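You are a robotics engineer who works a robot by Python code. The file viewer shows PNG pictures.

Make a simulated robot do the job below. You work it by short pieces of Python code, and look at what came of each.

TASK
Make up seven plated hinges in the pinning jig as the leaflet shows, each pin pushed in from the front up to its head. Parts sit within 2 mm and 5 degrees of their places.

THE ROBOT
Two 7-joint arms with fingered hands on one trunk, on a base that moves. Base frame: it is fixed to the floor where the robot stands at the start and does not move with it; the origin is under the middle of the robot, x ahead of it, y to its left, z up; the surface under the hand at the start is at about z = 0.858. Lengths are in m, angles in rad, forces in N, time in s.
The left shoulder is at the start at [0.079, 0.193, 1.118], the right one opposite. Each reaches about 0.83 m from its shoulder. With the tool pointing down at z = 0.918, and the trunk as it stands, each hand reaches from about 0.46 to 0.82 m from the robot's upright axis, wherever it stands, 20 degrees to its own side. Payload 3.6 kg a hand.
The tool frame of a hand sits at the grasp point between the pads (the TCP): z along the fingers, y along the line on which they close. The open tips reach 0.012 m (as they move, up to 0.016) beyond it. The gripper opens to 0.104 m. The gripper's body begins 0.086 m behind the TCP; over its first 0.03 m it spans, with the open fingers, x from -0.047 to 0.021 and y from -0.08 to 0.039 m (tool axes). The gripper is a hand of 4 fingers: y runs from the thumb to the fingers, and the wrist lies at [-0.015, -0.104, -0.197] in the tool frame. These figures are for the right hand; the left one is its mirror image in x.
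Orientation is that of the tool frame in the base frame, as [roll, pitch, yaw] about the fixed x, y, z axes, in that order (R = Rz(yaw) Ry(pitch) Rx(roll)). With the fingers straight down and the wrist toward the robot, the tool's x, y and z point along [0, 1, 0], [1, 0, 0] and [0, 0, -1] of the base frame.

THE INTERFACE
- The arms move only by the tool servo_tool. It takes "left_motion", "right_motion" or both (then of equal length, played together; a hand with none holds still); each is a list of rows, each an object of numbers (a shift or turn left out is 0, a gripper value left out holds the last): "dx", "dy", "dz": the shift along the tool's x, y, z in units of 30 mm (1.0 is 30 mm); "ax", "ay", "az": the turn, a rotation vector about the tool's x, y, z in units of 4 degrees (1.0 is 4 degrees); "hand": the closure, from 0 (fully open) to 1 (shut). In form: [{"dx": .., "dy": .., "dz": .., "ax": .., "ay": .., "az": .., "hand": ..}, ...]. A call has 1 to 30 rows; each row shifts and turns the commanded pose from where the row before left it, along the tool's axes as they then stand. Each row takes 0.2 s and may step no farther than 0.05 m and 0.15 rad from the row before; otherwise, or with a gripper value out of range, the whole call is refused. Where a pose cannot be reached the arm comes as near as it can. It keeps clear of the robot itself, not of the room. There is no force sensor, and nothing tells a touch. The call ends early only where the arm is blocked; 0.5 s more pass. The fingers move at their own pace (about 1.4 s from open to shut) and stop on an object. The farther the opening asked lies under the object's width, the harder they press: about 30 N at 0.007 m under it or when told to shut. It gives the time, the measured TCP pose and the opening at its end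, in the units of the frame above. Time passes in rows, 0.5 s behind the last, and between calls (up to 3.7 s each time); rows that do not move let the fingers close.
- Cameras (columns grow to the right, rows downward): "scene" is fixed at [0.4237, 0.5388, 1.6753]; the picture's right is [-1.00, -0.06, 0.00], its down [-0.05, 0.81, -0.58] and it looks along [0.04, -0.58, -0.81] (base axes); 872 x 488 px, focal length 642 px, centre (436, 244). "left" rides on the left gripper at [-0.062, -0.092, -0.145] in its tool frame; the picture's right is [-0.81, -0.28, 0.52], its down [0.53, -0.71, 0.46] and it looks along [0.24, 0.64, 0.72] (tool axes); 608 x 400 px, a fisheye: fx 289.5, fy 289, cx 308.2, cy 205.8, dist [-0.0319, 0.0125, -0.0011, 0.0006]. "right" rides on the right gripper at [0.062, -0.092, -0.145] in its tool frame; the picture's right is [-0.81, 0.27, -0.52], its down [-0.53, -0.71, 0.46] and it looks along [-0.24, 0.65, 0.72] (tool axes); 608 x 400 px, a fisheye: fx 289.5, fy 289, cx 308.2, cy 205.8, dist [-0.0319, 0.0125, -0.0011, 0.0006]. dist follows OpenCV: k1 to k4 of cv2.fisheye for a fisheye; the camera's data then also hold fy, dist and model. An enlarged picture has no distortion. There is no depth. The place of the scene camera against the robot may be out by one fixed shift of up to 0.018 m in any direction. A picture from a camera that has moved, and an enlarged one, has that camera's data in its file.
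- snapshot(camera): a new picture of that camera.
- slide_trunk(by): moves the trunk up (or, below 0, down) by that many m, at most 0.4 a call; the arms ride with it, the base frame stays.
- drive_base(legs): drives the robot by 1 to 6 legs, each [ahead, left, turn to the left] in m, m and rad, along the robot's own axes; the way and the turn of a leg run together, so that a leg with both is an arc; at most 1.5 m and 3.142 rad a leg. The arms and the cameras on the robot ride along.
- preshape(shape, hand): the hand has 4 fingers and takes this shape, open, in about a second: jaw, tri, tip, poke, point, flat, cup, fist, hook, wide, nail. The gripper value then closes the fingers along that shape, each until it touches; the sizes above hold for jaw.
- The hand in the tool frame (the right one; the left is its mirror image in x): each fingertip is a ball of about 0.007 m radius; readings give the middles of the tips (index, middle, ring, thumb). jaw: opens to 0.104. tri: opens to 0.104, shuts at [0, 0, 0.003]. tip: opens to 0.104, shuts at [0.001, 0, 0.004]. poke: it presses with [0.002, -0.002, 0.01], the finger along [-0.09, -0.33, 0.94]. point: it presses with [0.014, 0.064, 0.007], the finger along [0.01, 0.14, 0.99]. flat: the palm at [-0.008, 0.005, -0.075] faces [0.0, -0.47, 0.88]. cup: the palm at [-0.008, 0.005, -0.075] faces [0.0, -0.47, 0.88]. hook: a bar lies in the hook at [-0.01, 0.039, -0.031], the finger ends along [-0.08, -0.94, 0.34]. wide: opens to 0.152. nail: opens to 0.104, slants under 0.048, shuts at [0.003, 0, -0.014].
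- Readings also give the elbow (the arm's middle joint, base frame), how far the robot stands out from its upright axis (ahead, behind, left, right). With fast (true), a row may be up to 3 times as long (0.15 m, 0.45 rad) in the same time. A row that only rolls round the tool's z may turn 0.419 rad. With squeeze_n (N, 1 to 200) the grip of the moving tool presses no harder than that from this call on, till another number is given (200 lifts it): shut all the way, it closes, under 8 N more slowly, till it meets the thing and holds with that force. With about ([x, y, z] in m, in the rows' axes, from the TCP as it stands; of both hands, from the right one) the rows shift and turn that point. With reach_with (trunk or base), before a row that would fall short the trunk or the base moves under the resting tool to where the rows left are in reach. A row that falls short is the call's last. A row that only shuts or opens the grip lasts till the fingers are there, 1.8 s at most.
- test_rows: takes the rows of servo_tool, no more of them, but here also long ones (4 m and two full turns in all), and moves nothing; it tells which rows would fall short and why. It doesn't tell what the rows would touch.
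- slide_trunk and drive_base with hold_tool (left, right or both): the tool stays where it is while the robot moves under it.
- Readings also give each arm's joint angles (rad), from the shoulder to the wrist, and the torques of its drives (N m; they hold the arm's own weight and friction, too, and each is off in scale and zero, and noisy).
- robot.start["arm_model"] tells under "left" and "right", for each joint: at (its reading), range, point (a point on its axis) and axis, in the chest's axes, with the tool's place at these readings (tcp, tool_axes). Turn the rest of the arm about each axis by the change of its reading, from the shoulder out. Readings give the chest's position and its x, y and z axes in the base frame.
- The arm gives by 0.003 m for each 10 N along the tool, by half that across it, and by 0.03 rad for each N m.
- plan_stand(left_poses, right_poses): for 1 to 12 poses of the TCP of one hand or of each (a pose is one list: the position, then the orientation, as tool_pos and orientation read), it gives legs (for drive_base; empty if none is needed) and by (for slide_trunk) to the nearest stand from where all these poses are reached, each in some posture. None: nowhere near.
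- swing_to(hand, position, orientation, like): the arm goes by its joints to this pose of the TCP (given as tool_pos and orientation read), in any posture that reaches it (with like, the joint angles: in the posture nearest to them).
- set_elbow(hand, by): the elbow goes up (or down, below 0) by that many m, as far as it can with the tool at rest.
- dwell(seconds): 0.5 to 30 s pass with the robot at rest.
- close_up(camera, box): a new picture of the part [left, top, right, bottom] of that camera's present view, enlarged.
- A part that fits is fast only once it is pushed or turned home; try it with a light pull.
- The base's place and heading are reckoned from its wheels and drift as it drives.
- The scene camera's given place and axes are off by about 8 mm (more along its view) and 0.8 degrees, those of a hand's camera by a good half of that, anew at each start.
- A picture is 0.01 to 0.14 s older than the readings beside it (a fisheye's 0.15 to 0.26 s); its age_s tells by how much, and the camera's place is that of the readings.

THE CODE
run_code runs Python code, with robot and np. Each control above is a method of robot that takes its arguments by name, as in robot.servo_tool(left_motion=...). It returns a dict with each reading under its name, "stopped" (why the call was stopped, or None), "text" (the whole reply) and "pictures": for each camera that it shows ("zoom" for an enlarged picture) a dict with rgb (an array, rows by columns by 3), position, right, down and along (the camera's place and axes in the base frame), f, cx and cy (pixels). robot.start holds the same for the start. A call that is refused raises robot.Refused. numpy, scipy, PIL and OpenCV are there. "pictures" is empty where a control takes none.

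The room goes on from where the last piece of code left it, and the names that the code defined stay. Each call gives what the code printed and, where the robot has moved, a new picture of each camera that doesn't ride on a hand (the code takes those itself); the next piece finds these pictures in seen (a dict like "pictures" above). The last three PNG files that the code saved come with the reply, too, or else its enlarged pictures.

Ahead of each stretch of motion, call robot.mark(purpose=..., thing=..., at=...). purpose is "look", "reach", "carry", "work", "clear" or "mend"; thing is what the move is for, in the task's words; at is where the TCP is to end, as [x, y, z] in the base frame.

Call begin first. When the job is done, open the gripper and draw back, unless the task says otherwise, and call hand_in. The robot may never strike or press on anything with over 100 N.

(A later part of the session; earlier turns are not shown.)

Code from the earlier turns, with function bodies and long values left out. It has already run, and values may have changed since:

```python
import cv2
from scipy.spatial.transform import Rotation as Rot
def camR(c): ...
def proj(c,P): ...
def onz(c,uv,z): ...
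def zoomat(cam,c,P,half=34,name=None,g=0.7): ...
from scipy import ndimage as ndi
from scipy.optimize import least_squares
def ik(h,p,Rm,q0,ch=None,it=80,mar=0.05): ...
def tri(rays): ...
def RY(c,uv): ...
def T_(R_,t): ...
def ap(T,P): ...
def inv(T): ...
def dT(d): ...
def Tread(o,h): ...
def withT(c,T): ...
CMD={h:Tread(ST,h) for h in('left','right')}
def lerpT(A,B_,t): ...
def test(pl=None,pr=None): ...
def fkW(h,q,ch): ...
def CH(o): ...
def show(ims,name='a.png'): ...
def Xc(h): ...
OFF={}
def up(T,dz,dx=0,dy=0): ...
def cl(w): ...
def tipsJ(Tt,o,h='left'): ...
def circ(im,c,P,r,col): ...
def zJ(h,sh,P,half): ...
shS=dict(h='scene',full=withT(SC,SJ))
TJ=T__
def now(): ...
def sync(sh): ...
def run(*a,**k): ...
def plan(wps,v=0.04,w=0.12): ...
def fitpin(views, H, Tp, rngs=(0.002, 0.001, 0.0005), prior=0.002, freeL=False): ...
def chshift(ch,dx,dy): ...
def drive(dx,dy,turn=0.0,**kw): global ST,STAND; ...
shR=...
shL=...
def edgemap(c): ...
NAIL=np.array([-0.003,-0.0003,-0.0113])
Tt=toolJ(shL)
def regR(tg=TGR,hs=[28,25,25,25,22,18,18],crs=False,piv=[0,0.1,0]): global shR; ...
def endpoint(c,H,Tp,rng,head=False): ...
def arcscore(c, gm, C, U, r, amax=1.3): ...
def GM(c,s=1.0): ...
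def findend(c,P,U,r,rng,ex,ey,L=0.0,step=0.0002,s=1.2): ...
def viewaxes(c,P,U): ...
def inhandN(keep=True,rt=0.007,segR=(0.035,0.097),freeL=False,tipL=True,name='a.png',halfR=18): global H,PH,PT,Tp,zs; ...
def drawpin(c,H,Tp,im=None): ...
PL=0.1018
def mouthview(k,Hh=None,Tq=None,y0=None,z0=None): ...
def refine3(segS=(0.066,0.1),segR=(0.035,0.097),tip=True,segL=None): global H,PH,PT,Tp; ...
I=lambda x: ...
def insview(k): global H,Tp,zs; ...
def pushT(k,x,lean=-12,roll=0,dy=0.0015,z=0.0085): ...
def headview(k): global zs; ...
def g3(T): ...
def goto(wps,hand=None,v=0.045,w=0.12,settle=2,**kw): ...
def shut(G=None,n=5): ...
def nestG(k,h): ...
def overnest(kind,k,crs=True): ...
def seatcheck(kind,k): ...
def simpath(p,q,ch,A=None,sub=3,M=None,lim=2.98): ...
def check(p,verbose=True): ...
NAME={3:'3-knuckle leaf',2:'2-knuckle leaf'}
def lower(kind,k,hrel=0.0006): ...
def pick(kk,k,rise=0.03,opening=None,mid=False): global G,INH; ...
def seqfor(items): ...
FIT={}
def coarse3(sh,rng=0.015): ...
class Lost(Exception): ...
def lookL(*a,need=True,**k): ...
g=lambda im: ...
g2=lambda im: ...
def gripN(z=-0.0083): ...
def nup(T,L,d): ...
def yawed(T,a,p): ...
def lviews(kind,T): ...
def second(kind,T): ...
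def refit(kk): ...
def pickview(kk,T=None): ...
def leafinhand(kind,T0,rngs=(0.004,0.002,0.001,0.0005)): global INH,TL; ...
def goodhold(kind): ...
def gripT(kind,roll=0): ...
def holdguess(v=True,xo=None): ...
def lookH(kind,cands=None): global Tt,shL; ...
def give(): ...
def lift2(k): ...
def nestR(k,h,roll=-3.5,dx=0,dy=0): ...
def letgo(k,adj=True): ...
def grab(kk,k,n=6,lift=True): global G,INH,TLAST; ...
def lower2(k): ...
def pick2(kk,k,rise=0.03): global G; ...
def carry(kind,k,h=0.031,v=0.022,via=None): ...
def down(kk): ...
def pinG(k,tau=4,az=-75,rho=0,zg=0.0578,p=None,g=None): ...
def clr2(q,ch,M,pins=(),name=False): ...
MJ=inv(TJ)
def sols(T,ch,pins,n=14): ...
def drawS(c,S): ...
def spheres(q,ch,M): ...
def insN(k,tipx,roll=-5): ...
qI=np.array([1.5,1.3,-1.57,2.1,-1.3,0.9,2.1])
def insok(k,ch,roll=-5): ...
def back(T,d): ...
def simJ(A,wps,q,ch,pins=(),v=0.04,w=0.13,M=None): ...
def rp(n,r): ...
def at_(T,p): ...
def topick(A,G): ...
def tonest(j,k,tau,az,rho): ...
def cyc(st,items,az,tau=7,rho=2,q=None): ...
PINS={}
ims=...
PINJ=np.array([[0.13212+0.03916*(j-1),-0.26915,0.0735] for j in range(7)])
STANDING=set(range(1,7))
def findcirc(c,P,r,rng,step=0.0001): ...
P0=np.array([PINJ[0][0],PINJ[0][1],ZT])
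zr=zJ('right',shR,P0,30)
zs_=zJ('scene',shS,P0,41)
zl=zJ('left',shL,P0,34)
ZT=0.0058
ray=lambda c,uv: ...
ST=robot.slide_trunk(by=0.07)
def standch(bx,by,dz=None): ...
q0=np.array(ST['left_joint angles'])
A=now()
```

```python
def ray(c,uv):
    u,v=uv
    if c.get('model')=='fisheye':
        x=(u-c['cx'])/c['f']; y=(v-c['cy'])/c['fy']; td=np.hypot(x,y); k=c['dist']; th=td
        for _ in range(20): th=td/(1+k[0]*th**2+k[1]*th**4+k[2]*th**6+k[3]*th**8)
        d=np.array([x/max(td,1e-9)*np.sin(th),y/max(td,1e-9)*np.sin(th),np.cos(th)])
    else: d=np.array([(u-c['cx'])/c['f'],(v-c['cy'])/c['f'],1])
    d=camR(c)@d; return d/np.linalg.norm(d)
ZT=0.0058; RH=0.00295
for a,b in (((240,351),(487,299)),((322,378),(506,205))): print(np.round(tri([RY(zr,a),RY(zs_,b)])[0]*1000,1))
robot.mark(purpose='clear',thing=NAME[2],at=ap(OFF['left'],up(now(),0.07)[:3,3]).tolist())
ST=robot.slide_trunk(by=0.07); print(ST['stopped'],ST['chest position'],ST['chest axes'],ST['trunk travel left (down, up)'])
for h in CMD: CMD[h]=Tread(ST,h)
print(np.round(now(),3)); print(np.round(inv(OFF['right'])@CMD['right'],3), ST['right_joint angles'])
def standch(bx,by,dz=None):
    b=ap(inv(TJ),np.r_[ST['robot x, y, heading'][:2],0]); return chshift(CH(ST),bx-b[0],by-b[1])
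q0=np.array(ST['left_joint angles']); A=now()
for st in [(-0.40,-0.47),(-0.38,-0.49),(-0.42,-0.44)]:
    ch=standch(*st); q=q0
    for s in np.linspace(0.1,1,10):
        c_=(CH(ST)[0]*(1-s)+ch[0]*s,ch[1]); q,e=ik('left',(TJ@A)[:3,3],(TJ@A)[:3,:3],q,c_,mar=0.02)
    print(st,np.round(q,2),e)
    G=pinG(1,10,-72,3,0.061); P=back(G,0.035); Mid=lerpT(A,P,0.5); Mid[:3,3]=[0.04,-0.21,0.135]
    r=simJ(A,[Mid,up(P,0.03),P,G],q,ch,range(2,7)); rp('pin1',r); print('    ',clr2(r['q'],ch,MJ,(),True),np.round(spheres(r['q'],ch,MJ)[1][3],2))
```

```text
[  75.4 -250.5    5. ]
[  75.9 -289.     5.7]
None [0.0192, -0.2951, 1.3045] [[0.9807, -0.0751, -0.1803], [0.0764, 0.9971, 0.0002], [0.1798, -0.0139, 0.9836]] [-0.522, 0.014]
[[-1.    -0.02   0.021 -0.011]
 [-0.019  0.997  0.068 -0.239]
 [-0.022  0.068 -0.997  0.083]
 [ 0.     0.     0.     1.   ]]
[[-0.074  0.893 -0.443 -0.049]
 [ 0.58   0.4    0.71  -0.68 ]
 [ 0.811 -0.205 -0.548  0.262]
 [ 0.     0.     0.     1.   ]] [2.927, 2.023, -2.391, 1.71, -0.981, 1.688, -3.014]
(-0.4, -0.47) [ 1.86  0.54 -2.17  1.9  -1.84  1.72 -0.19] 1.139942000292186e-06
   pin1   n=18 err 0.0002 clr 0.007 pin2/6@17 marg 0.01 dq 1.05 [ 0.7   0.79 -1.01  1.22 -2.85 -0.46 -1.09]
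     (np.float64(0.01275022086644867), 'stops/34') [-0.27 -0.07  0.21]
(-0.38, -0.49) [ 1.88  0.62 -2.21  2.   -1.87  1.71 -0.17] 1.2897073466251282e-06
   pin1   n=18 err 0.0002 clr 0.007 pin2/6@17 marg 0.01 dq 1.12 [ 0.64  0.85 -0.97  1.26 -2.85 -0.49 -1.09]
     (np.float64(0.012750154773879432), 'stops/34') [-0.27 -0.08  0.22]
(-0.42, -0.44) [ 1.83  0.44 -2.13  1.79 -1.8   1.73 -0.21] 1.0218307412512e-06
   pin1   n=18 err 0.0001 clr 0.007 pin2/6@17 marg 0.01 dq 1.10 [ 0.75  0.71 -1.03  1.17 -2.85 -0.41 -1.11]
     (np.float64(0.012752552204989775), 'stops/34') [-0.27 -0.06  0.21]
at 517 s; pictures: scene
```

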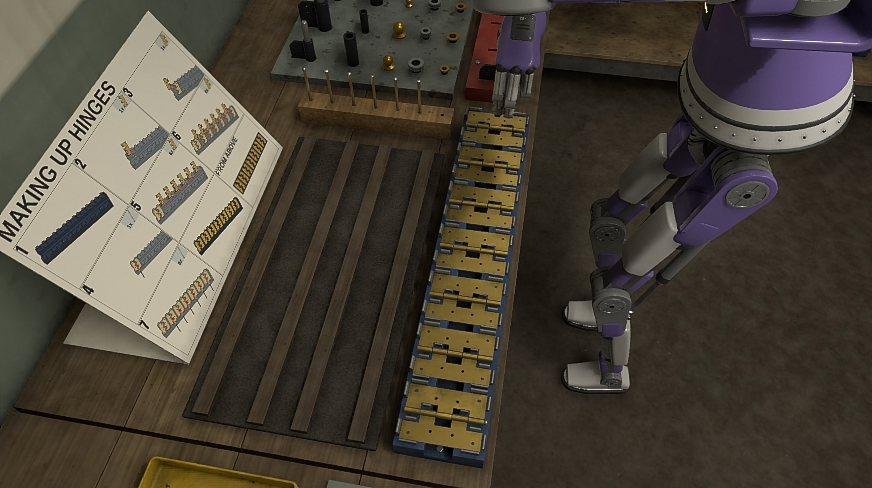

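```python
PP={1:(10,-72,3),2:(10,-72,3),3:(7,-80,2),4:(5,-77,1),5:(4,-77,1),6:(4,-75,1)}; ZG=0.061
def tonest(j,k):
    tau,az,rho=PP[j]; G=pinG(j,tau,az,rho,ZG); L=pinG(j,1,az,0,ZG+0.03); L2=up(L,0.025); I=insN(k,-0.064); Mid=lerpT(L2,I,0.5); Mid[:3,3]=[0.45*L2[0,3]+0.55*I[0,3],0.5*max(L2[1,3]+0.03,-0.22)+0.5*max(I[1,3],-0.24),0.135]
    return G,[(L,0.008),L2,Mid,up(I,0.05),I]
def cyc(st,items):
    ch=standch(*st); A=insN(items[0][1],0.02); q,e=ik('left',(TJ@A)[:3,3],(TJ@A)[:3,:3],qI,ch,mar=0.1); out=[]; qs=[]
    for j,k in items:
        G,w2=tonest(j,k); r=simJ(A,topick(A,G)[:-1]+[back(G,0.035),G],q,ch); qq=r['q']; qs.append(qq); S,P,_=spheres(qq,ch,MJ); c=clr2(qq,ch,MJ,(),True)
        r2=simJ(G,w2,qq,ch); A=insN(k,0.02); r3=simJ(w2[-1],[A],r2['q'],ch); q=r3['q']
        out.append('p%d:%.0f %s ez%.2f j4 %.1f/%.1f j6 %.2f m%.2f e%.0f'%(j,c[0]*1000,c[1],P[3][2],qq[3],r2['q'][3],qq[5],min(r['marg'],r2['marg'],r3['marg']),max(r['err'],r2['err'],r3['err'])*1000))
    print(st,' | '.join(out)); return qs
for st in [(-0.36,-0.47),(-0.33,-0.47),(-0.36,-0.42),(-0.33,-0.52),(-0.30,-0.5)]: qs=cyc(st,[(1,6),(2,5),(3,4)])
for st in [(-0.28,-0.28),(-0.28,-0.22),(-0.25,-0.25),(-0.30,-0.25)]: cyc(st,[(4,3),(5,2),(6,1)])
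print(np.round(qs,2))
```

```text
(-0.36, -0.47) p1:13 stops/34 ez0.24 j4 1.4/2.1 j6 0.48 m0.32 e0 | p2:14 jig/25 ez0.22 j4 1.2/1.9 j6 0.47 m0.51 e0 | p3:8 stops/32 ez0.22 j4 0.7/1.7 j6 0.80 m0.54 e0
(-0.33, -0.47) p1:13 stops/34 ez0.25 j4 1.5/2.2 j6 0.52 m0.25 e0 | p2:14 stops/33 ez0.23 j4 1.3/2.0 j6 0.45 m0.44 e0 | p3:8 stops/32 ez0.22 j4 1.0/1.7 j6 0.71 m0.63 e0
(-0.36, -0.42) p1:13 stops/34 ez0.20 j4 1.5/2.2 j6 0.32 m0.25 e0 | p2:14 jig/25 ez0.19 j4 1.3/2.0 j6 0.33 m0.39 e0 | p3:9 stops/32 ez0.20 j4 0.9/1.8 j6 0.65 m0.49 e0
(-0.33, -0.52) p1:13 stops/34 ez0.27 j4 1.4/2.1 j6 0.66 m0.35 e0 | p2:14 stops/33 ez0.25 j4 1.2/1.9 j6 0.61 m0.56 e0 | p3:8 stops/32 ez0.23 j4 0.8/1.5 j6 0.88 m0.55 e0
(-0.3, -0.5) p1:13 stops/34 ez0.28 j4 1.5/2.2 j6 0.67 m0.24 e0 | p2:14 stops/33 ez0.26 j4 1.4/2.0 j6 0.58 m0.43 e0 | p3:9 stops/32 ez0.24 j4 1.1/1.7 j6 0.75 m0.64 e0
(-0.28, -0.28) p4:19 stops/10 ez0.17 j4 1.3/2.1 j6 0.27 m0.29 e0 | p5:24 mat/25 ez0.18 j4 1.0/1.9 j6 0.36 m0.45 e0 | p6:22 mat/25 ez0.19 j4 0.8/1.6 j6 0.43 m0.65 e0
(-0.28, -0.22) p4:14 stops/10 ez0.15 j4 1.2/2.3 j6 0.17 m0.15 e0 | p5:18 stops/11 ez0.16 j4 1.0/2.1 j6 0.28 m0.33 e0 | p6:22 mat/25 ez0.18 j4 0.7/1.8 j6 0.38 m0.48 e0
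(-0.25, -0.25) p4:15 stops/10 ez0.15 j4 1.4/2.3 j6 0.17 m0.16 e0 | p5:17 stops/11 ez0.16 j4 1.2/2.0 j6 0.25 m0.31 e0 | p6:23 mat/25 ez0.16 j4 1.0/1.7 j6 0.30 m0.53 e0
(-0.3, -0.25) p4:18 stops/10 ez0.16 j4 1.1/2.2 j6 0.25 m0.25 e0 | p5:22 mat/25 ez0.18 j4 0.9/2.0 j6 0.37 m0.44 e0 | p6:22 mat/25 ez0.20 j4 0.5/1.7 j6 0.51 m0.48 e0
[[ 0.83  1.11 -1.52  1.53  1.03  0.67  1.47]
 [ 0.75  1.01 -1.3   1.4   0.79  0.58  1.68]
 [ 0.83  0.84 -1.24  1.05  0.31  0.75  2.17]]
at 517 s; pictures: none, as the robot has not moved
```

```python
PP[3]=(9,-78,2)
robot.mark(purpose='reach',thing='pin',at=ap(OFF['left'],pinG(1,*PP[1],ZG)[:3,3]).tolist())
b=ap(inv(TJ),np.r_[ST['robot x, y, heading'][:2],0]); drive(-0.345-b[0],-0.49-b[1],hold_tool='left'); print(ST['left_joint angles'],ST['stands out'])
lookL(True,rng=0.021); print(np.round(Tt[:3,3],4)); regR(tg=[[0,-0.25,0],[0,-0.15,0],[0,-0.05,0],[0,0.05,0],[0,0.15,0],[0,0.25,0]],hs=[30]*6,crs=True,piv=[0,-0.1,0])
q0=np.array(ST['left_joint angles']); A=now(); ch=CH(ST); MV=A@inv(fkW('left',q0,ch)[0])
G=pinG(1,*PP[1],ZG); P=up(back(G,0.035),0.03); Tw=inv(MV)@P; qg,e=ik('left',Tw[:3,3],Tw[:3,:3],np.array([0.9,1.1,-1.5,1.5,0.8,0.65,1.6]),ch,mar=0.1); print(np.round(qg,2),e)
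for s in np.linspace(0,1,9):
    q=q0*(1-s)+qg*s; T=MV@fkW('left',q,ch)[0]; print('%.2f'%s,np.round(T[:3,3],3),'x',np.round(T[:3,0],2),'z',np.round(T[:3,2],2),clr2(q,ch,MV,range(1,7),True))
```

```text
stopped None base J [-0.346 -0.492] hd 0.049
[1.848, 0.616, -2.208, 2.136, -1.871, 1.758, -0.003] [0.408, 0.26, 0.428, 0.633]
  coarse [-1. -1.  2.]
  fit n=2704 holes=40 med=0.053mm d [ 0.16  0.26 -0.93] [-0.22 -0.15 -0.27] sd [0.08 0.04 0.09]
[-0.0121 -0.2373  0.0819]
  coarse [-2.  9. -4.]
  fit n=5461 holes=14 med=0.077mm d [  1.01 -13.41   3.95] [-0.02  0.11  0.04] sd [0.03 0.26 0.13]
[ 0.87  1.14 -1.44  1.55  0.94  0.58  1.59] 4.820134439038135e-05
0.00 [-0.012 -0.237  0.082] x [-1.   -0.03 -0.02] z [ 0.02  0.07 -1.  ] (np.float64(0.06654187042350675), 'post/0')
0.12 [-0.083 -0.274  0.052] x [-0.86 -0.46  0.21] z [-0.16 -0.15 -0.97] (np.float64(0.0537599436730853), 'post/0')
0.25 [-0.134 -0.327  0.052] x [-0.45 -0.78  0.44] z [-0.25 -0.36 -0.9 ] (np.float64(0.04978650165140217), 'post/34')
0.38 [-0.15  -0.382  0.075] x [ 0.12 -0.85  0.51] z [-0.28 -0.52 -0.8 ] (np.float64(0.04264991056067733), 'post/34')
0.50 [-0.125 -0.423  0.106] x [ 0.67 -0.65  0.35] z [-0.27 -0.66 -0.7 ] (np.float64(0.03686207112319367), 'post/34')
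0.62 [-0.068 -0.434  0.131] x [ 0.96 -0.28 -0.01] z [-0.23 -0.77 -0.59] (np.float64(0.022117014271742837), 'post/0')
0.75 [ 0.006 -0.408  0.138] x [ 0.88  0.09 -0.46] z [-0.14 -0.88 -0.45] (np.float64(-0.011), 'post/7')
0.88 [ 0.077 -0.343  0.124] x [ 0.49  0.28 -0.82] z [ 0.04 -0.95 -0.3 ] (np.float64(0.040791322989584614), 'post/7')
1.00 [ 0.125 -0.246  0.092] x [-0.    0.18 -0.98] z [ 0.3  -0.94 -0.17] (np.float64(0.044296422669011334), 'pin1/6')
at 521 s; pictures: scene, 3264_zoom.png, 3265_zoom.png, 3266_zoom.png
```

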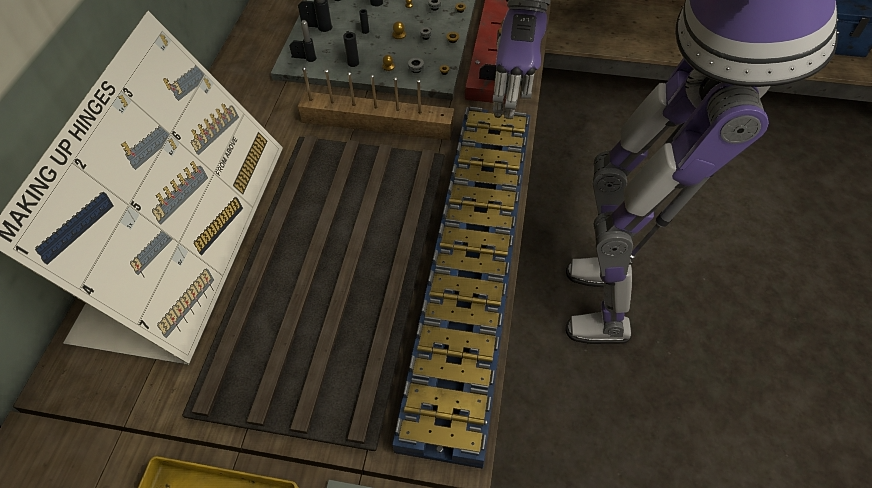

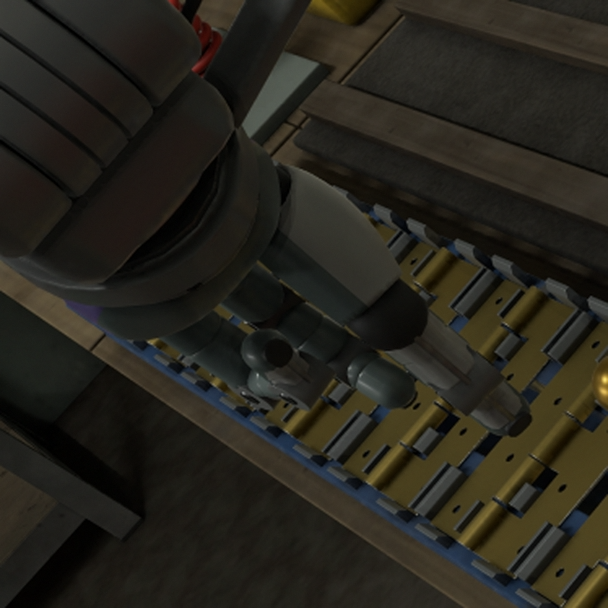

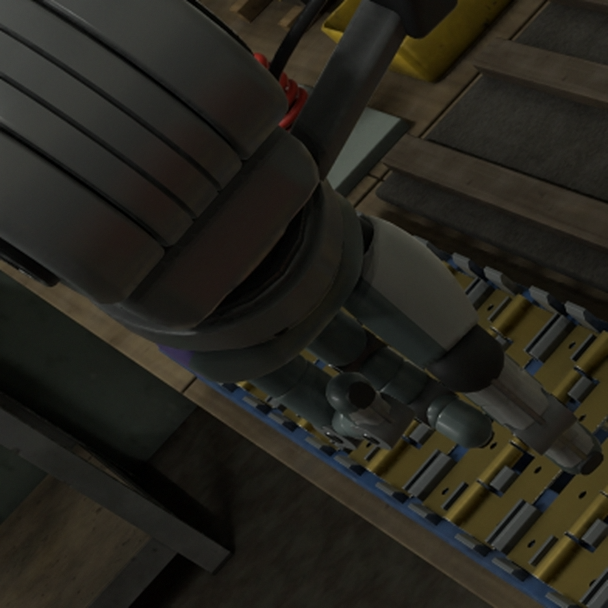

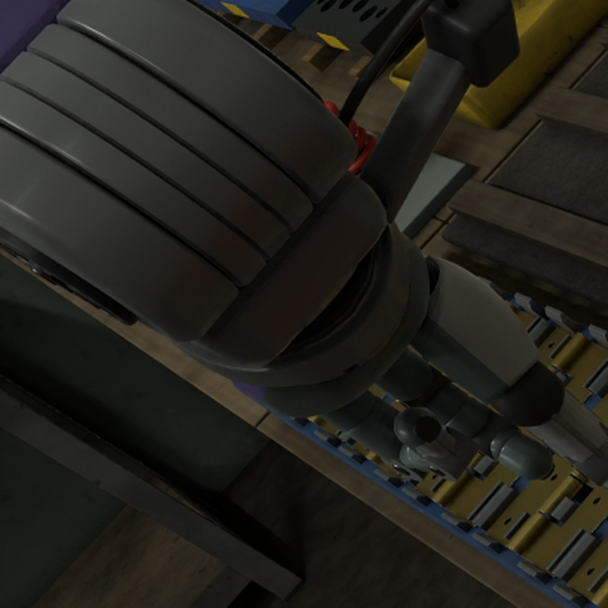

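```python
Ts=[MV@fkW('left',q0*(1-s)+qg*s,ch)[0] for s in (0.3,0.55,0.78)]
for name,wps in [('a',[at_(Ts[0],[0.0,-0.225,0.10]),at_(Ts[1],[0.03,-0.215,0.12]),at_(Ts[2],[0.075,-0.22,0.125]),P]),
                 ('b',[at_(Ts[1],[0.03,-0.215,0.12]),P]),
                 ('c',[yawed(A,70,[0.0,-0.225,0.10]),at_(lerpT(yawed(A,150,[0,0,0]),P,0.3),[0.04,-0.215,0.125]),P])]:
    r=simJ(A,wps,q0,ch,range(1,7),M=MV); rp(name,r); r2=simJ(P,[back(G,0.035),G],r['q'],ch,range(2,7),M=MV); rp('  G',r2); print('     ',clr2(r2['q'],ch,MV,(),True))
```

```text
a      n=39 err 0.0091 clr 0.042 jig/25@34 marg 0.01 dq 0.28 [ 0.96  1.14 -1.57  1.55  1.02  0.61  1.55]
     G    n=4 err 0.0001 clr 0.007 pin2/6@3 marg 0.99 dq 0.05 [ 0.91  1.   -1.56  1.45  1.06  0.62  1.47]
      (np.float64(0.01274247689670617), 'stops/34')
   b      n=39 err 0.0176 clr 0.007 stops/25@30 marg 0.01 dq 0.24 [ 0.7   1.12 -1.21  1.55  0.78  0.52  1.69]
     G    n=4 err 0.0001 clr 0.007 pin2/6@3 marg 0.99 dq 0.05 [ 0.68  0.98 -1.2   1.45  0.78  0.51  1.63]
      (np.float64(0.012749384983685608), 'stops/34')
   c      n=40 err 0.0002 clr 0.044 pin1/6@39 marg 0.18 dq 0.14 [ 0.99  1.14 -1.61  1.55  1.04  0.62  1.54]
     G    n=4 err 0.0001 clr 0.007 pin2/6@3 marg 0.95 dq 0.05 [ 0.93  1.   -1.59  1.45  1.08  0.63  1.46]
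      (np.float64(0.01274211708646486), 'stops/34')
at 521 s; pictures: none, as the robot has not moved
```

```python
ST=robot.preshape(shape='nail',hand='left'); print(ST['stopped'])
wps=[yawed(A,70,[0.0,-0.225,0.10]),at_(lerpT(yawed(A,150,[0,0,0]),P,0.3),[0.04,-0.215,0.125]),P]
p=plan(wps,0.04,0.145); t=test(pl=p)
if 'every row' in t:
    run(pl=p+[p[-1]]*2,hl=[cl(0.017)]+[None]*(len(p)+1),squeeze_n=5); print(ST['left_joint angles'],ST['left_fingertips'])
    c0=robot.snapshot(camera='left')['pictures']['left']; c0=withT(c0,now()@Xc('left')); im=cv2.resize(g(c0['rgb']),None,fx=2,fy=2)
    for j in range(7):
        for z in ((ZT,0.0735) if j in STANDING else (ZT,)): q=proj(c0,np.r_[PINJ[j][:2],z])*2+0.5; cv2.circle(im,(int(q[0]),int(q[1])),4,(255,0,0),1)
    show([im])
```

```text
None
every row is in reach
left fingertips at the last pose, as now bent (base frame): [[0.494, -0.279, 1.014], [0.462, -0.21, 1.004], [0.47, -0.196, 0.994], [0.403, -0.232, 0.967]]
left t=530.9 J [ 114.7056 -258.3075   89.0992] err mm [-0.91  0.32  0.85] deg [-0.02 -0.17 -0.02] w 0.0159 stopped None
[0.969, 1.143, -1.58, 1.557, 1.025, 0.614, 1.543] [[-0.0028, 0.0149, -0.0144], [0.0092, -0.004, -0.0472], [0.025, -0.007, -0.0562], [-0.0014, -0.0157, -0.0147]]
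at 531 s; pictures: scene, a.png
```

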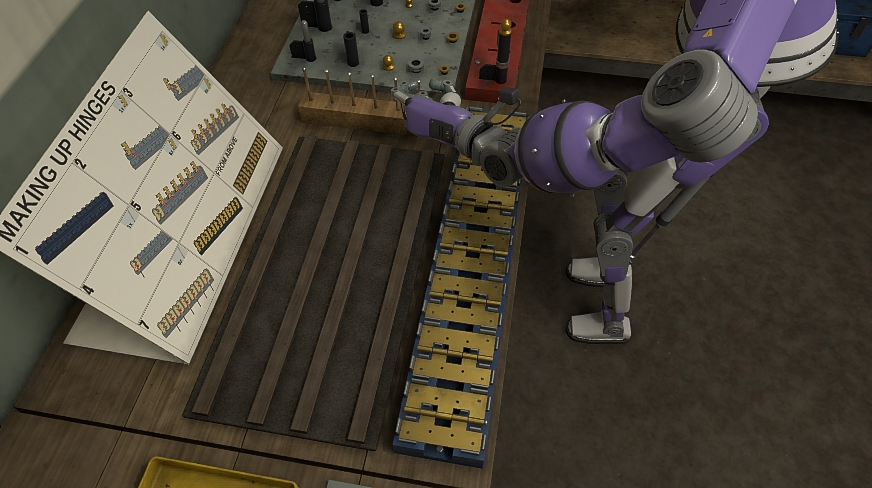

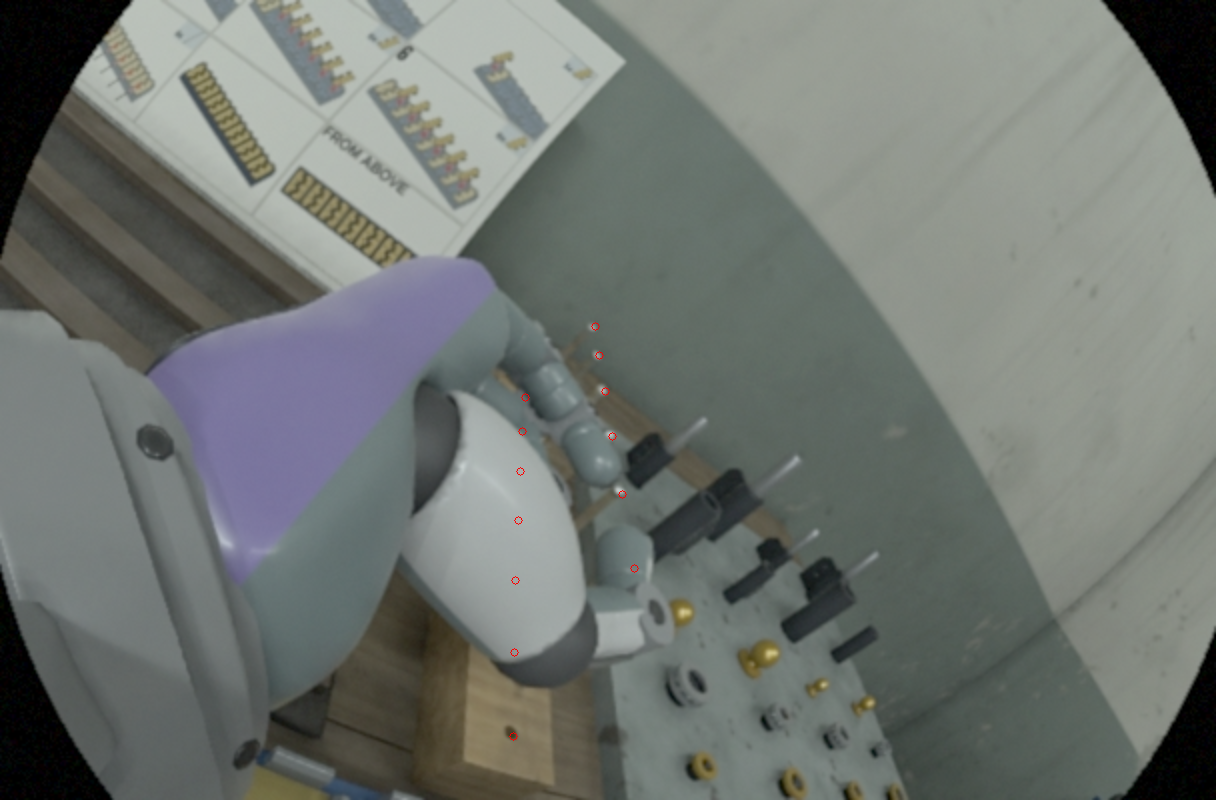

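```python
HPOLY=(np.array([(0,305),(130,355),(400,250),(485,255),(548,320),(628,462),(612,488),(575,478),(578,520),(590,585),(597,522),(645,520),(680,620),(652,660),(590,670),(540,693),(487,668),(400,565),(332,683),(272,713),(255,800),(0,800)])/2).astype(np.float32)
def free(c,P,m=3):
    uv=proj(c,P); return 12<uv[0]<596 and 6<uv[1]<393 and np.hypot(uv[0]-308,uv[1]-206)<290 and cv2.pointPolygonTest(HPOLY,(float(uv[0]),float(uv[1])),True)<-m
def holemap(c,gm,C):
    t=np.arange(0,6.28,0.26); O=np.c_[np.cos(t),np.sin(t),0*t]; P=C.mean(0); uv=proj(c,(C[:,None]+RH*O[None]).reshape(-1,3)).reshape(len(C),len(t),2).astype(np.float32)
    tg=proj(c,P+RH*O+1e-4*np.c_[-O[:,1],O[:,0],0*t])-proj(c,P+RH*O); n=np.c_[tg[:,1],-tg[:,0]]; n/=np.linalg.norm(n,axis=1)[:,None]; n*=np.sign(((proj(c,P+RH*O)-proj(c,P))*n).sum(1))[:,None]
    gx=cv2.remap(gm[0],uv[...,0],uv[...,1],cv2.INTER_LINEAR); gy=cv2.remap(gm[1],uv[...,0],uv[...,1],cv2.INTER_LINEAR)
    return np.sqrt(np.clip((gx*n[None,:,:1]+gy*n[None,:,1:]).mean(-1),0,None)).mean(1)
UPV=np.array([0,0,1.])
def lmap(L,c,gm,C): return holemap(c,gm,C) if L[0]=='hole' else arcscore(c,gm,C,np.repeat(UPV[None],len(C),0),0.00305)
def regP(rng=0.01,skip=(),view=True):
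    global shL,Tt
    c0=robot.snapshot(camera='left')['pictures']['left']; T0=now()@Xc('left'); c0=withT(c0,T0)
    Ls=[('head',PINJ[j],j) if j in STANDING else ('hole',np.r_[PINJ[j][:2],ZT],j) for j in range(7) if j not in skip]; Ls=[L for L in Ls if free(c0,L[1],2 if rng<0.004 else -3)]
    Z=[withT(zoomat('left',c0,L[1],42),T0) for L in Ls]; GMS=[GM(z,1.2) for z in Z]; T=np.eye(4)
    if rng>0.002:
        st=0.0004; g_=np.arange(-rng*1.5,rng*1.5+1e-9,st); A,B=np.meshgrid(g_,g_,indexing='ij'); maps=[]
        for L,z in zip(Ls,Z):
            ex,ey=viewaxes(z,L[1],UPV); m=lmap(L,z,GM(z,2.5),L[1]+A.reshape(-1,1)*ex+B.reshape(-1,1)*ey).reshape(A.shape); m=(m-np.median(m))/(m.max()-np.median(m)); maps.append((ex,ey,np.clip(m,0,None)**2))
        ax=np.arange(-rng,rng+1e-9,0.0005); D=np.stack(np.meshgrid(ax,ax,ax),-1).reshape(-1,3); sc=-0.15*(np.linalg.norm(D,axis=1)/rng)**2
        for (ex,ey,m),L,z in zip(maps,Ls,Z):
            v=L[1]-z['position']; k=np.linalg.norm(v)/(np.linalg.norm(v)+D@(v/np.linalg.norm(v))); sc+=ndi.map_coordinates(ndi.grey_dilation(m,size=3),[(D@ex*k-g_[0])/st,(D@ey*k-g_[0])/st],order=1)
        T=T_(np.eye(3),D[sc.argmax()]); print('  coarse',np.round(T[:3,3]*1000,1),'score %.2f of %d'%(sc.max(),len(Ls)))
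    piv=T_(np.eye(3),T0[:3,3])
    for r in (0.0015,0.0006):
        obs=[]
        for L,z,gm in zip(Ls,Z,GMS):
            zc=withT(z,inv(T)@T0); 
            if not free(withT(c0,inv(T)@T0),L[1],1): continue
            ex,ey=viewaxes(zc,L[1],UPV); g_=np.arange(-r,r+1e-9,r/12); A,B=np.meshgrid(g_,g_); C=L[1]+A.reshape(-1,1)*ex+B.reshape(-1,1)*ey; s=lmap(L,zc,gm,C); k=s.argmax()
            if max(abs(A.ravel()[k]),abs(B.ravel()[k]))<r*0.95: obs.append((L,z,proj(zc,C[k]),z['f']/np.linalg.norm(L[1]-zc['position']),s[k]))
        def rs(x):
            Tx=piv@dT(x)@inv(piv); return np.concatenate([(proj(z,ap(Tx,L[1]))-uv)/sc_/0.00012 for L,z,uv,sc_,_ in obs]+[x[:3]/0.006,x[3:]/0.006])
        D0=inv(piv)@T@piv; s=least_squares(rs,np.r_[D0[:3,3],Rot.from_matrix(D0[:3,:3]).as_rotvec()],loss='soft_l1',x_scale=0.001); T=piv@dT(s.x)@inv(piv)
    Tc=inv(T)@T0; Tt=Tc@inv(Xc('left')); cov=np.linalg.inv(s.jac.T@s.jac); d=Tt[:3,3]-Tc[:3,3]; Jm=np.c_[np.eye(3),-np.array([[0,-d[2],d[1]],[d[2],0,-d[0]],[-d[1],d[0],0]])]; sd=np.sqrt(np.diag(Tt[:3,:3].T@Jm@cov@Jm.T@Tt[:3,:3]))
    print('  regP',[(o[0][0],o[0][2],round(float(o[4]),1)) for o in obs],'res mm',np.round(np.abs(s.fun[:-6]).reshape(-1,2).max(1)*0.12,2),'moved',np.round((Tt[:3,3]-now()[:3,3])*1000,1),np.round(np.degrees(s.x[3:]),2),'sd tool',np.round(sd*1000,2))
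    shL=dict(h='left',full=withT(c0,Tc),t=[withT(z,Tc) for z in Z],Tc=Tc,Tn=None); FIT.update(nP=len(obs),sdP=sd,resP=np.abs(s.fun[:-6]).max()*0.12)
    if view:
        ims=[]
        for L,z in list(zip(Ls,shL['t']))[:4]:
            im=g(z['rgb']).copy()
            for j in STANDING: im=drawpin(z,PINJ[j],PINJ[j]-[0,0,0.066],im)
            for j in range(7):
                for t in np.arange(0,6.28,0.3): q=proj(z,np.r_[PINJ[j][:2],ZT]+RH*np.array([np.cos(t),np.sin(t),0])); cv2.circle(im,(int(np.clip(q[0],-1e4,1e4)),int(np.clip(q[1],-1e4,1e4))),1,(0,255,255),-1)
            ims.append(im)
        show(ims[:3])
    return len(obs)
regP(0.009)
```

```text
  coarse [ 3.5 -0.5 -3. ] score 5.11 of 6
  regP [('hole', 0, 3.4), ('head', 4, 3.3), ('head', 5, 2.6)] res mm [0.01 0.09 0.07] moved [-2.8 -0.2  1.1] [ 0.08  0.53 -0.07] sd tool [0.69 0.22 0.63]
at 531 s; pictures: a.png
```

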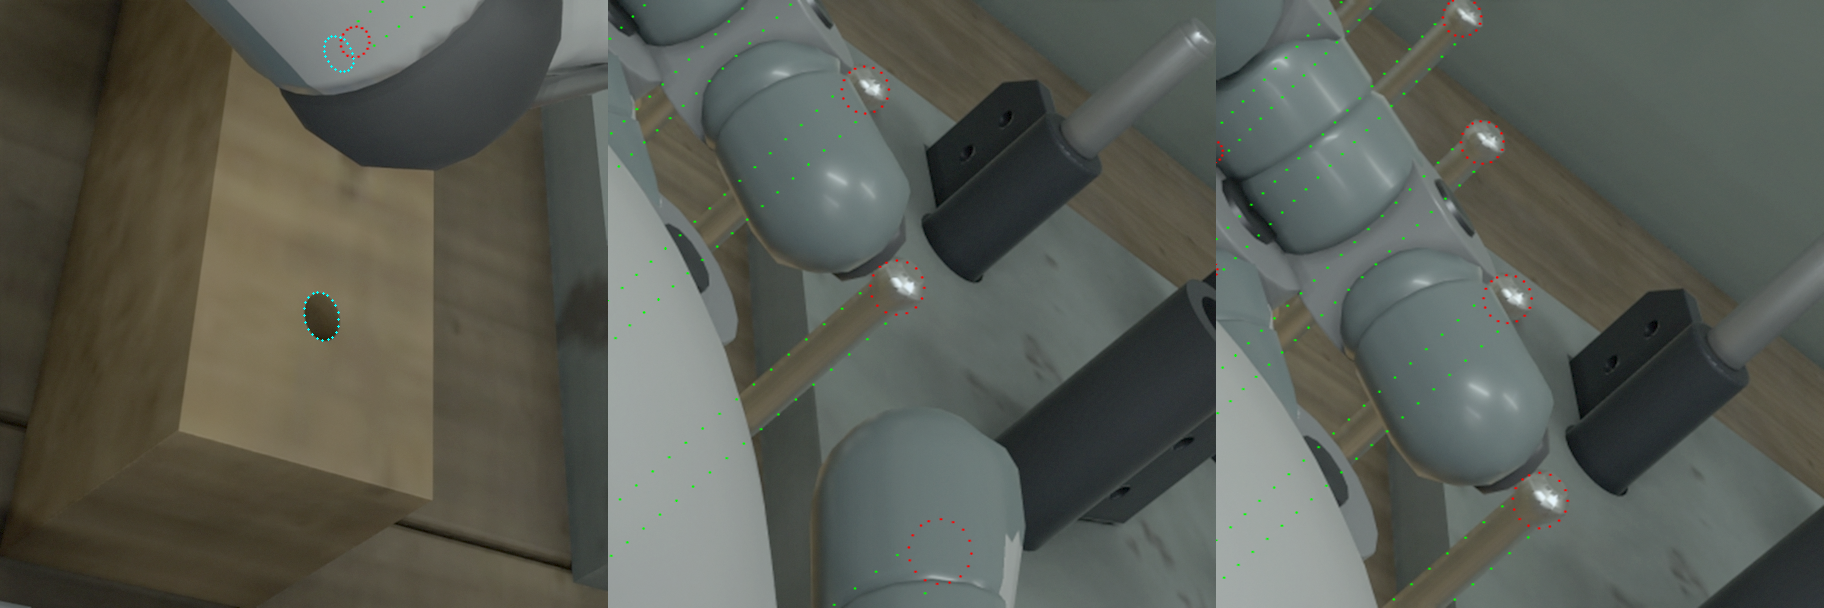

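```python
import inspect
from PIL import Image
for c,n in (('scene','s.png'),('left','l.png'),('right','r.png')):
    p=robot.snapshot(camera=c)['pictures'][c]; im=Image.fromarray(p['rgb']); im=im.resize((im.width*3//2,im.height*3//2),Image.LANCZOS); im.save(n)
print(ST['text'])
```

```text
time_s: 530.9
left_tool_pos: [0.4851, -0.272, 0.9787]
left_orientation: [2.818, 1.39, 1.44]
left_grip_width: 0.0159
left_shape: nail
left_fingertips: [[-0.0028, 0.0149, -0.0144], [0.0092, -0.004, -0.0472], [0.025, -0.007, -0.0562], [-0.0014, -0.0157, -0.0147]]
left_joint angles: [0.969, 1.143, -1.58, 1.557, 1.025, 0.614, 1.543]
left_joint torques: [9.78, 8.24, 6.15, 1.03, 0.09, 0.8, -0.02]
left_elbow: [0.1571, 0.008, 1.1896]
right_tool_pos: [0.2427, -0.8362, 1.1531]
right_orientation: [-2.802, -0.942, 1.596]
right_grip_width: 0.0002
right_shape: nail
right_fingertips: [[0.0041, 0.0052, -0.0141], [-0.0078, -0.0032, -0.0577], [-0.0259, -0.0051, -0.0638], [0.002, -0.0059, -0.0149]]
right_joint angles: [2.927, 2.023, -2.384, 1.714, -0.981, 1.689, -3.012]
right_joint torques: [4.39, -13.0, 5.64, 2.81, 1.05, -0.41, 0.0]
right_elbow: [-0.0433, -0.9311, 1.1827]
left joints allow a turn about the tool's z of: [1.222, -0.873]
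trunk travel left (down, up): [-0.522, 0.014]
robot x, y, heading: [0.001, -0.4514, -0.07]
stands out: [0.519, 0.26, 0.526, 0.633]
chest position: [-0.0034, -0.4485, 1.3033]
chest axes: [[0.9808, -0.0699, -0.1823], [0.0711, 0.9975, 0.0], [0.1818, -0.013, 0.9832]]
at 531 s; pictures: s.png, l.png, r.png
```

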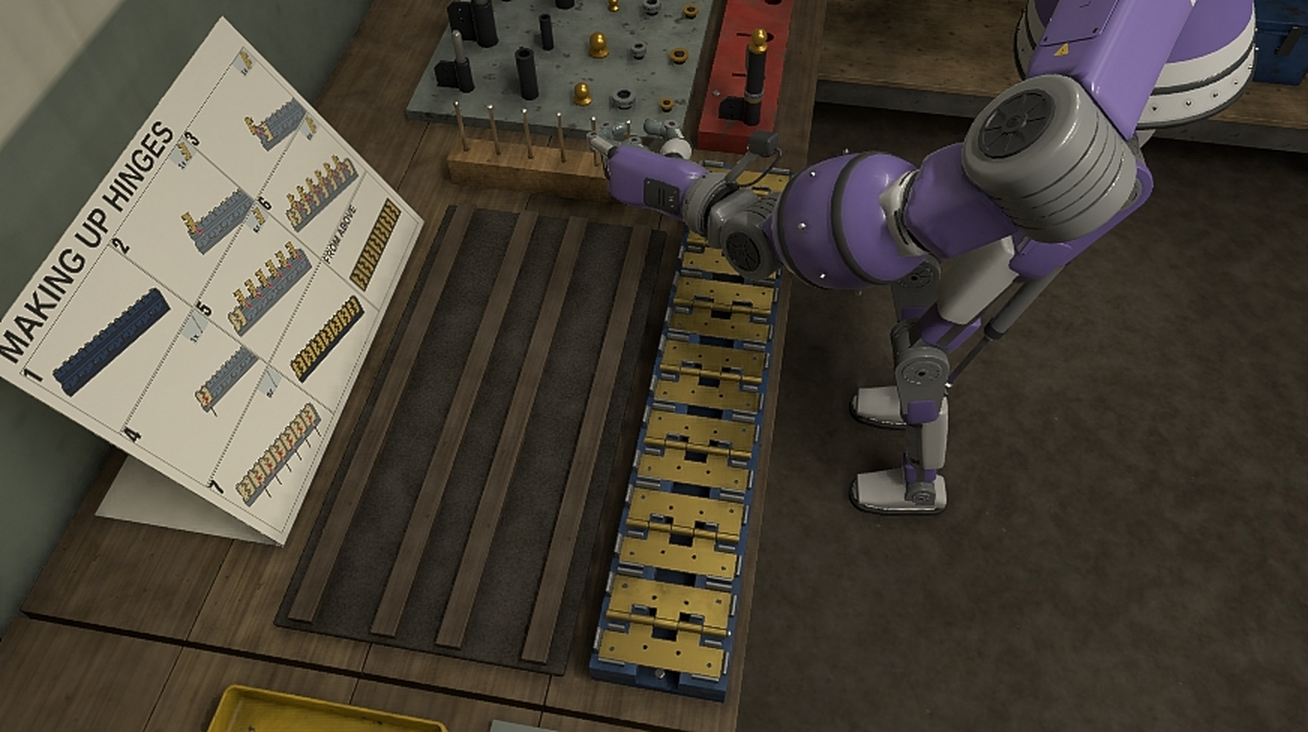

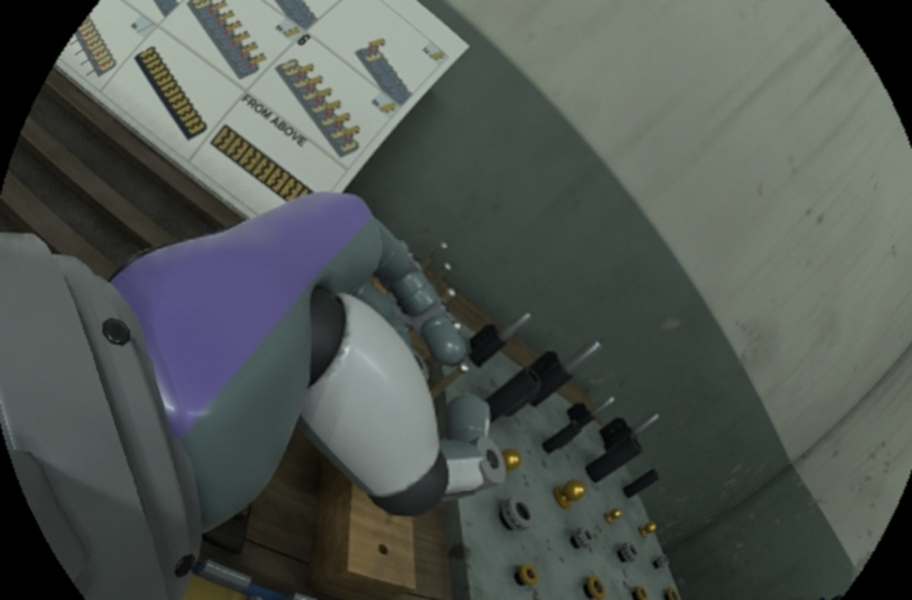

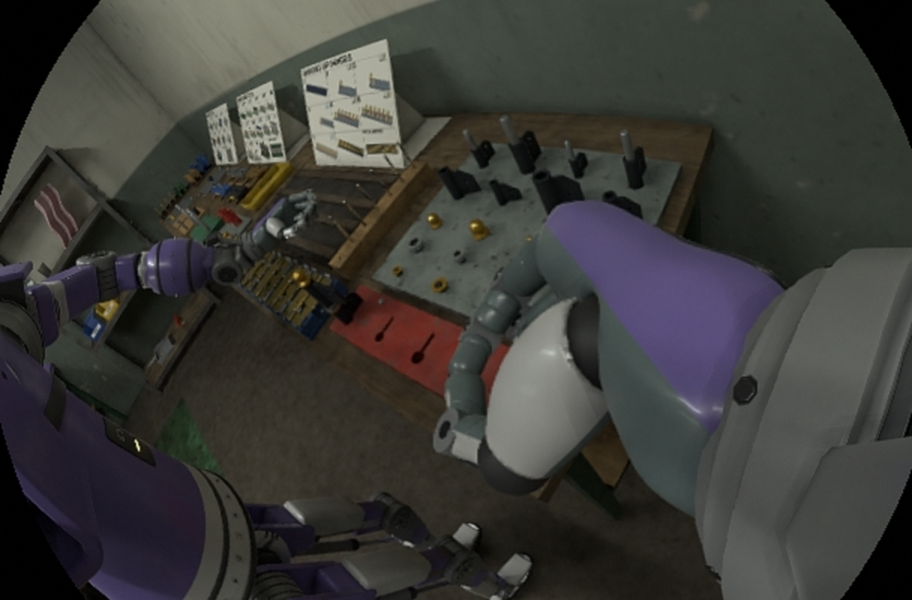

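```python
src=inspect.getsource(regP)
src=src.replace("def regP(rng=0.01,skip=(),view=True):","def regP(rng=0.01,skip=(),view=True,force=()):")
src=src.replace("Ls=[L for L in Ls if free(c0,L[1],2 if rng<0.004 else -3)]","Ls=[L for L in Ls if L[2] in force or free(c0,L[1],2 if rng<0.004 else -3)]")
src=src.replace("if not free(withT(c0,inv(T)@T0),L[1],1): continue","if L[2] not in force and not free(withT(c0,inv(T)@T0),L[1],1): continue")
regP_src=src; exec(src)
sync(shL)
regP(0.003,force=(1,2,3))
try:
    regR(tg=[[0,y,0] for y in (-0.25,-0.15,-0.05,0.05,0.15,0.25)],hs=[30]*6,crs=True,piv=[0,-0.1,0])
except Exception as e: print('regR',e)
print(FIT)
z=zJ('right',shR,PINJ[2]-[0,0,0.02],45); im=g(z['rgb']).copy()
for j in STANDING: im=drawpin(z,PINJ[j],PINJ[j]-[0,0,0.066],im)
for i in (0,3): circ(im,z,tipsJ(Tt,ST)[i],0.007,(0,255,0))
z2=zJ('scene',shS,PINJ[1]-[0,0,0.0],41); im2=g(z2['rgb']).copy()
for j in STANDING: im2=drawpin(z2,PINJ[j],PINJ[j]-[0,0,0.066],im2)
for i in (0,3): circ(im2,z2,tipsJ(Tt,ST)[i],0.007,(0,255,0))
show([im,im2],'b.png')
```

```text
coarse [ 0.   0.  -0.5] score 5.84 of 7
  regP [('hole', 0, 3.4), ('head', 1, 0.5), ('head', 2, 2.0), ('head', 5, 2.7), ('head', 6, 2.4)] res mm [0.02 0.35 0.34 0.36 0.08] moved [-0.5  0.9  2. ] [-0.34 -0.38  0.06] sd tool [0.33 0.14 0.35]
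  coarse [-1.  9. -2.]
  fit n=5046 holes=20 med=0.079mm d [ 0.79 -8.78  1.83] [-0.01 -0.05  0.01] sd [0.03 0.29 0.15]
{'n': 5046, 'holes': 20, 'sd': array([0.029 , 0.2893, 0.1453]), 'med': np.float64(0.07878151349091457), 'nP': 5, 'sdP': array([0.0003, 0.0001, 0.0003]), 'resP': np.float64(0.35566820129342014)}
at 531 s; pictures: a.png, b.png
```

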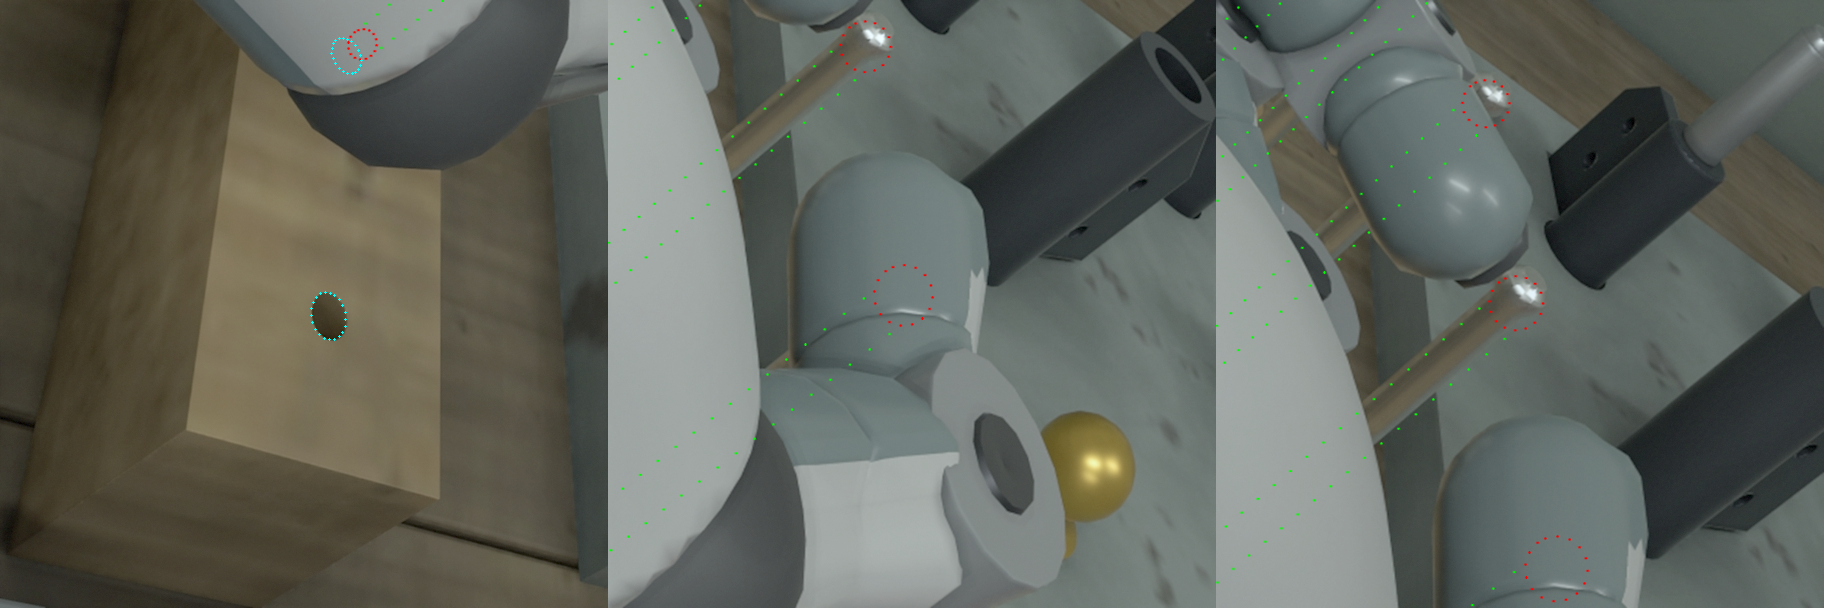

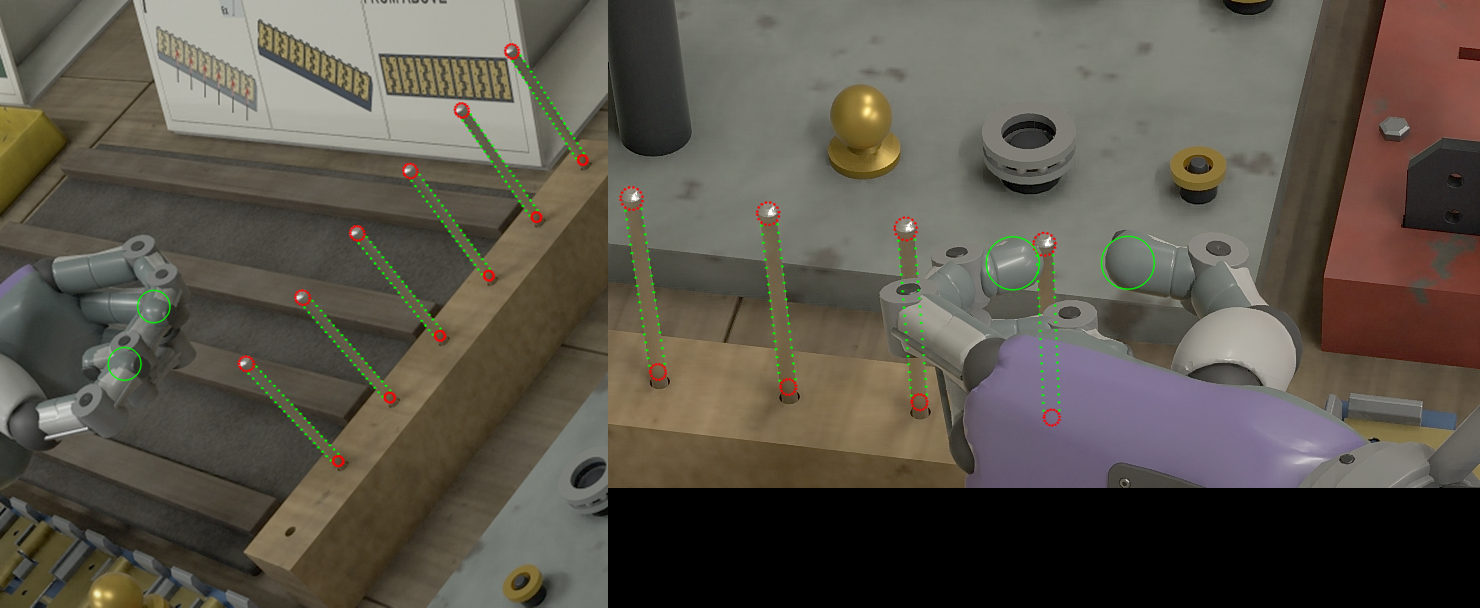

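```python
G=pinG(1,*PP[1],ZG)
def simnow(wps,pins=()):
    q=np.array(ST['left_joint angles']); ch=CH(ST); M=now()@inv(fkW('left',q,ch)[0]); r=simJ(now(),wps,q,ch,pins,M=M); rp('sim',r); return r
wps=[up(back(G,0.028),0.004),back(G,0.014)]
r=simnow(wps,pins=(2,3))
robot.mark(purpose='reach',thing='pin',at=ap(TJ,G[:3,3]).tolist())
if r['clr'][0]>0.004:
    goto(wps,v=0.015); print(give()*1000)
    regP(0.005,force=())
    def pinviews(j,name='b.png',half=(20,25,30)):
        P=np.r_[PINJ[j][:2],ZG]; ims=[]
        for z in (zJ('left',shL,P,half[0]*2),zJ('right',shR,P,half[1]),zJ('scene',shS,P,half[2])):
            im=g(z['rgb']).copy()
            if j in STANDING: im=drawpin(z,PINJ[j],PINJ[j]-[0,0,0.066],im)
            for i in (0,3): circ(im,z,tipsJ(Tt,ST)[i],0.007,(0,255,0))
            ims.append(im if im.shape[1]<700 else im[:,136:736])
        show(ims,name); print('  pin in tool',np.round(ap(inv(Tt),P)*1000,1),'want',NAIL*1000,'tips',(np.array(ST['left_fingertips'])[[0,3]]*1000).round(1).tolist())
    pinviews(1)
```

```text
sim    n=3 err 0.0002 clr 0.016 stops/34@2 marg 0.98 dq 0.06 [ 0.93  1.03 -1.58  1.44  1.03  0.64  1.52]
  sim: rows 5 err 0.0000 clear 0.023/0.023 margin 0.97 q [ 0.93  1.03 -1.58  1.44  1.03  0.64  1.52]
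left t=532.4 J [ 123.8058 -277.5924   54.2473] err mm [-0.7   0.36  0.86] deg [-0.04 -0.09 -0.07] w 0.0159 stopped None
[-0.7033  0.3572  0.8616]
  coarse [ 1. -1. -2.] score 6.90 of 7
  regP [('hole', 0, 3.3), ('head', 1, 3.6), ('head', 2, 4.2), ('head', 3, 3.0), ('head', 4, 2.4), ('head', 5, 2.4), ('head', 6, 2.3)] res mm [0.03 0.1  0.07 0.13 0.19 0.1  0.08] moved [-0.8  0.6  1.4] [0.44 0.32 0.02] sd tool [0.14 0.12 0.19]
  pin in tool [-1.8  0.2  3.8] want [ -3.   -0.3 -11.3] tips [[-2.8, 14.9, -14.4], [-1.4, -15.7, -14.7]]
at 532 s; pictures: scene, a.png, b.png
```

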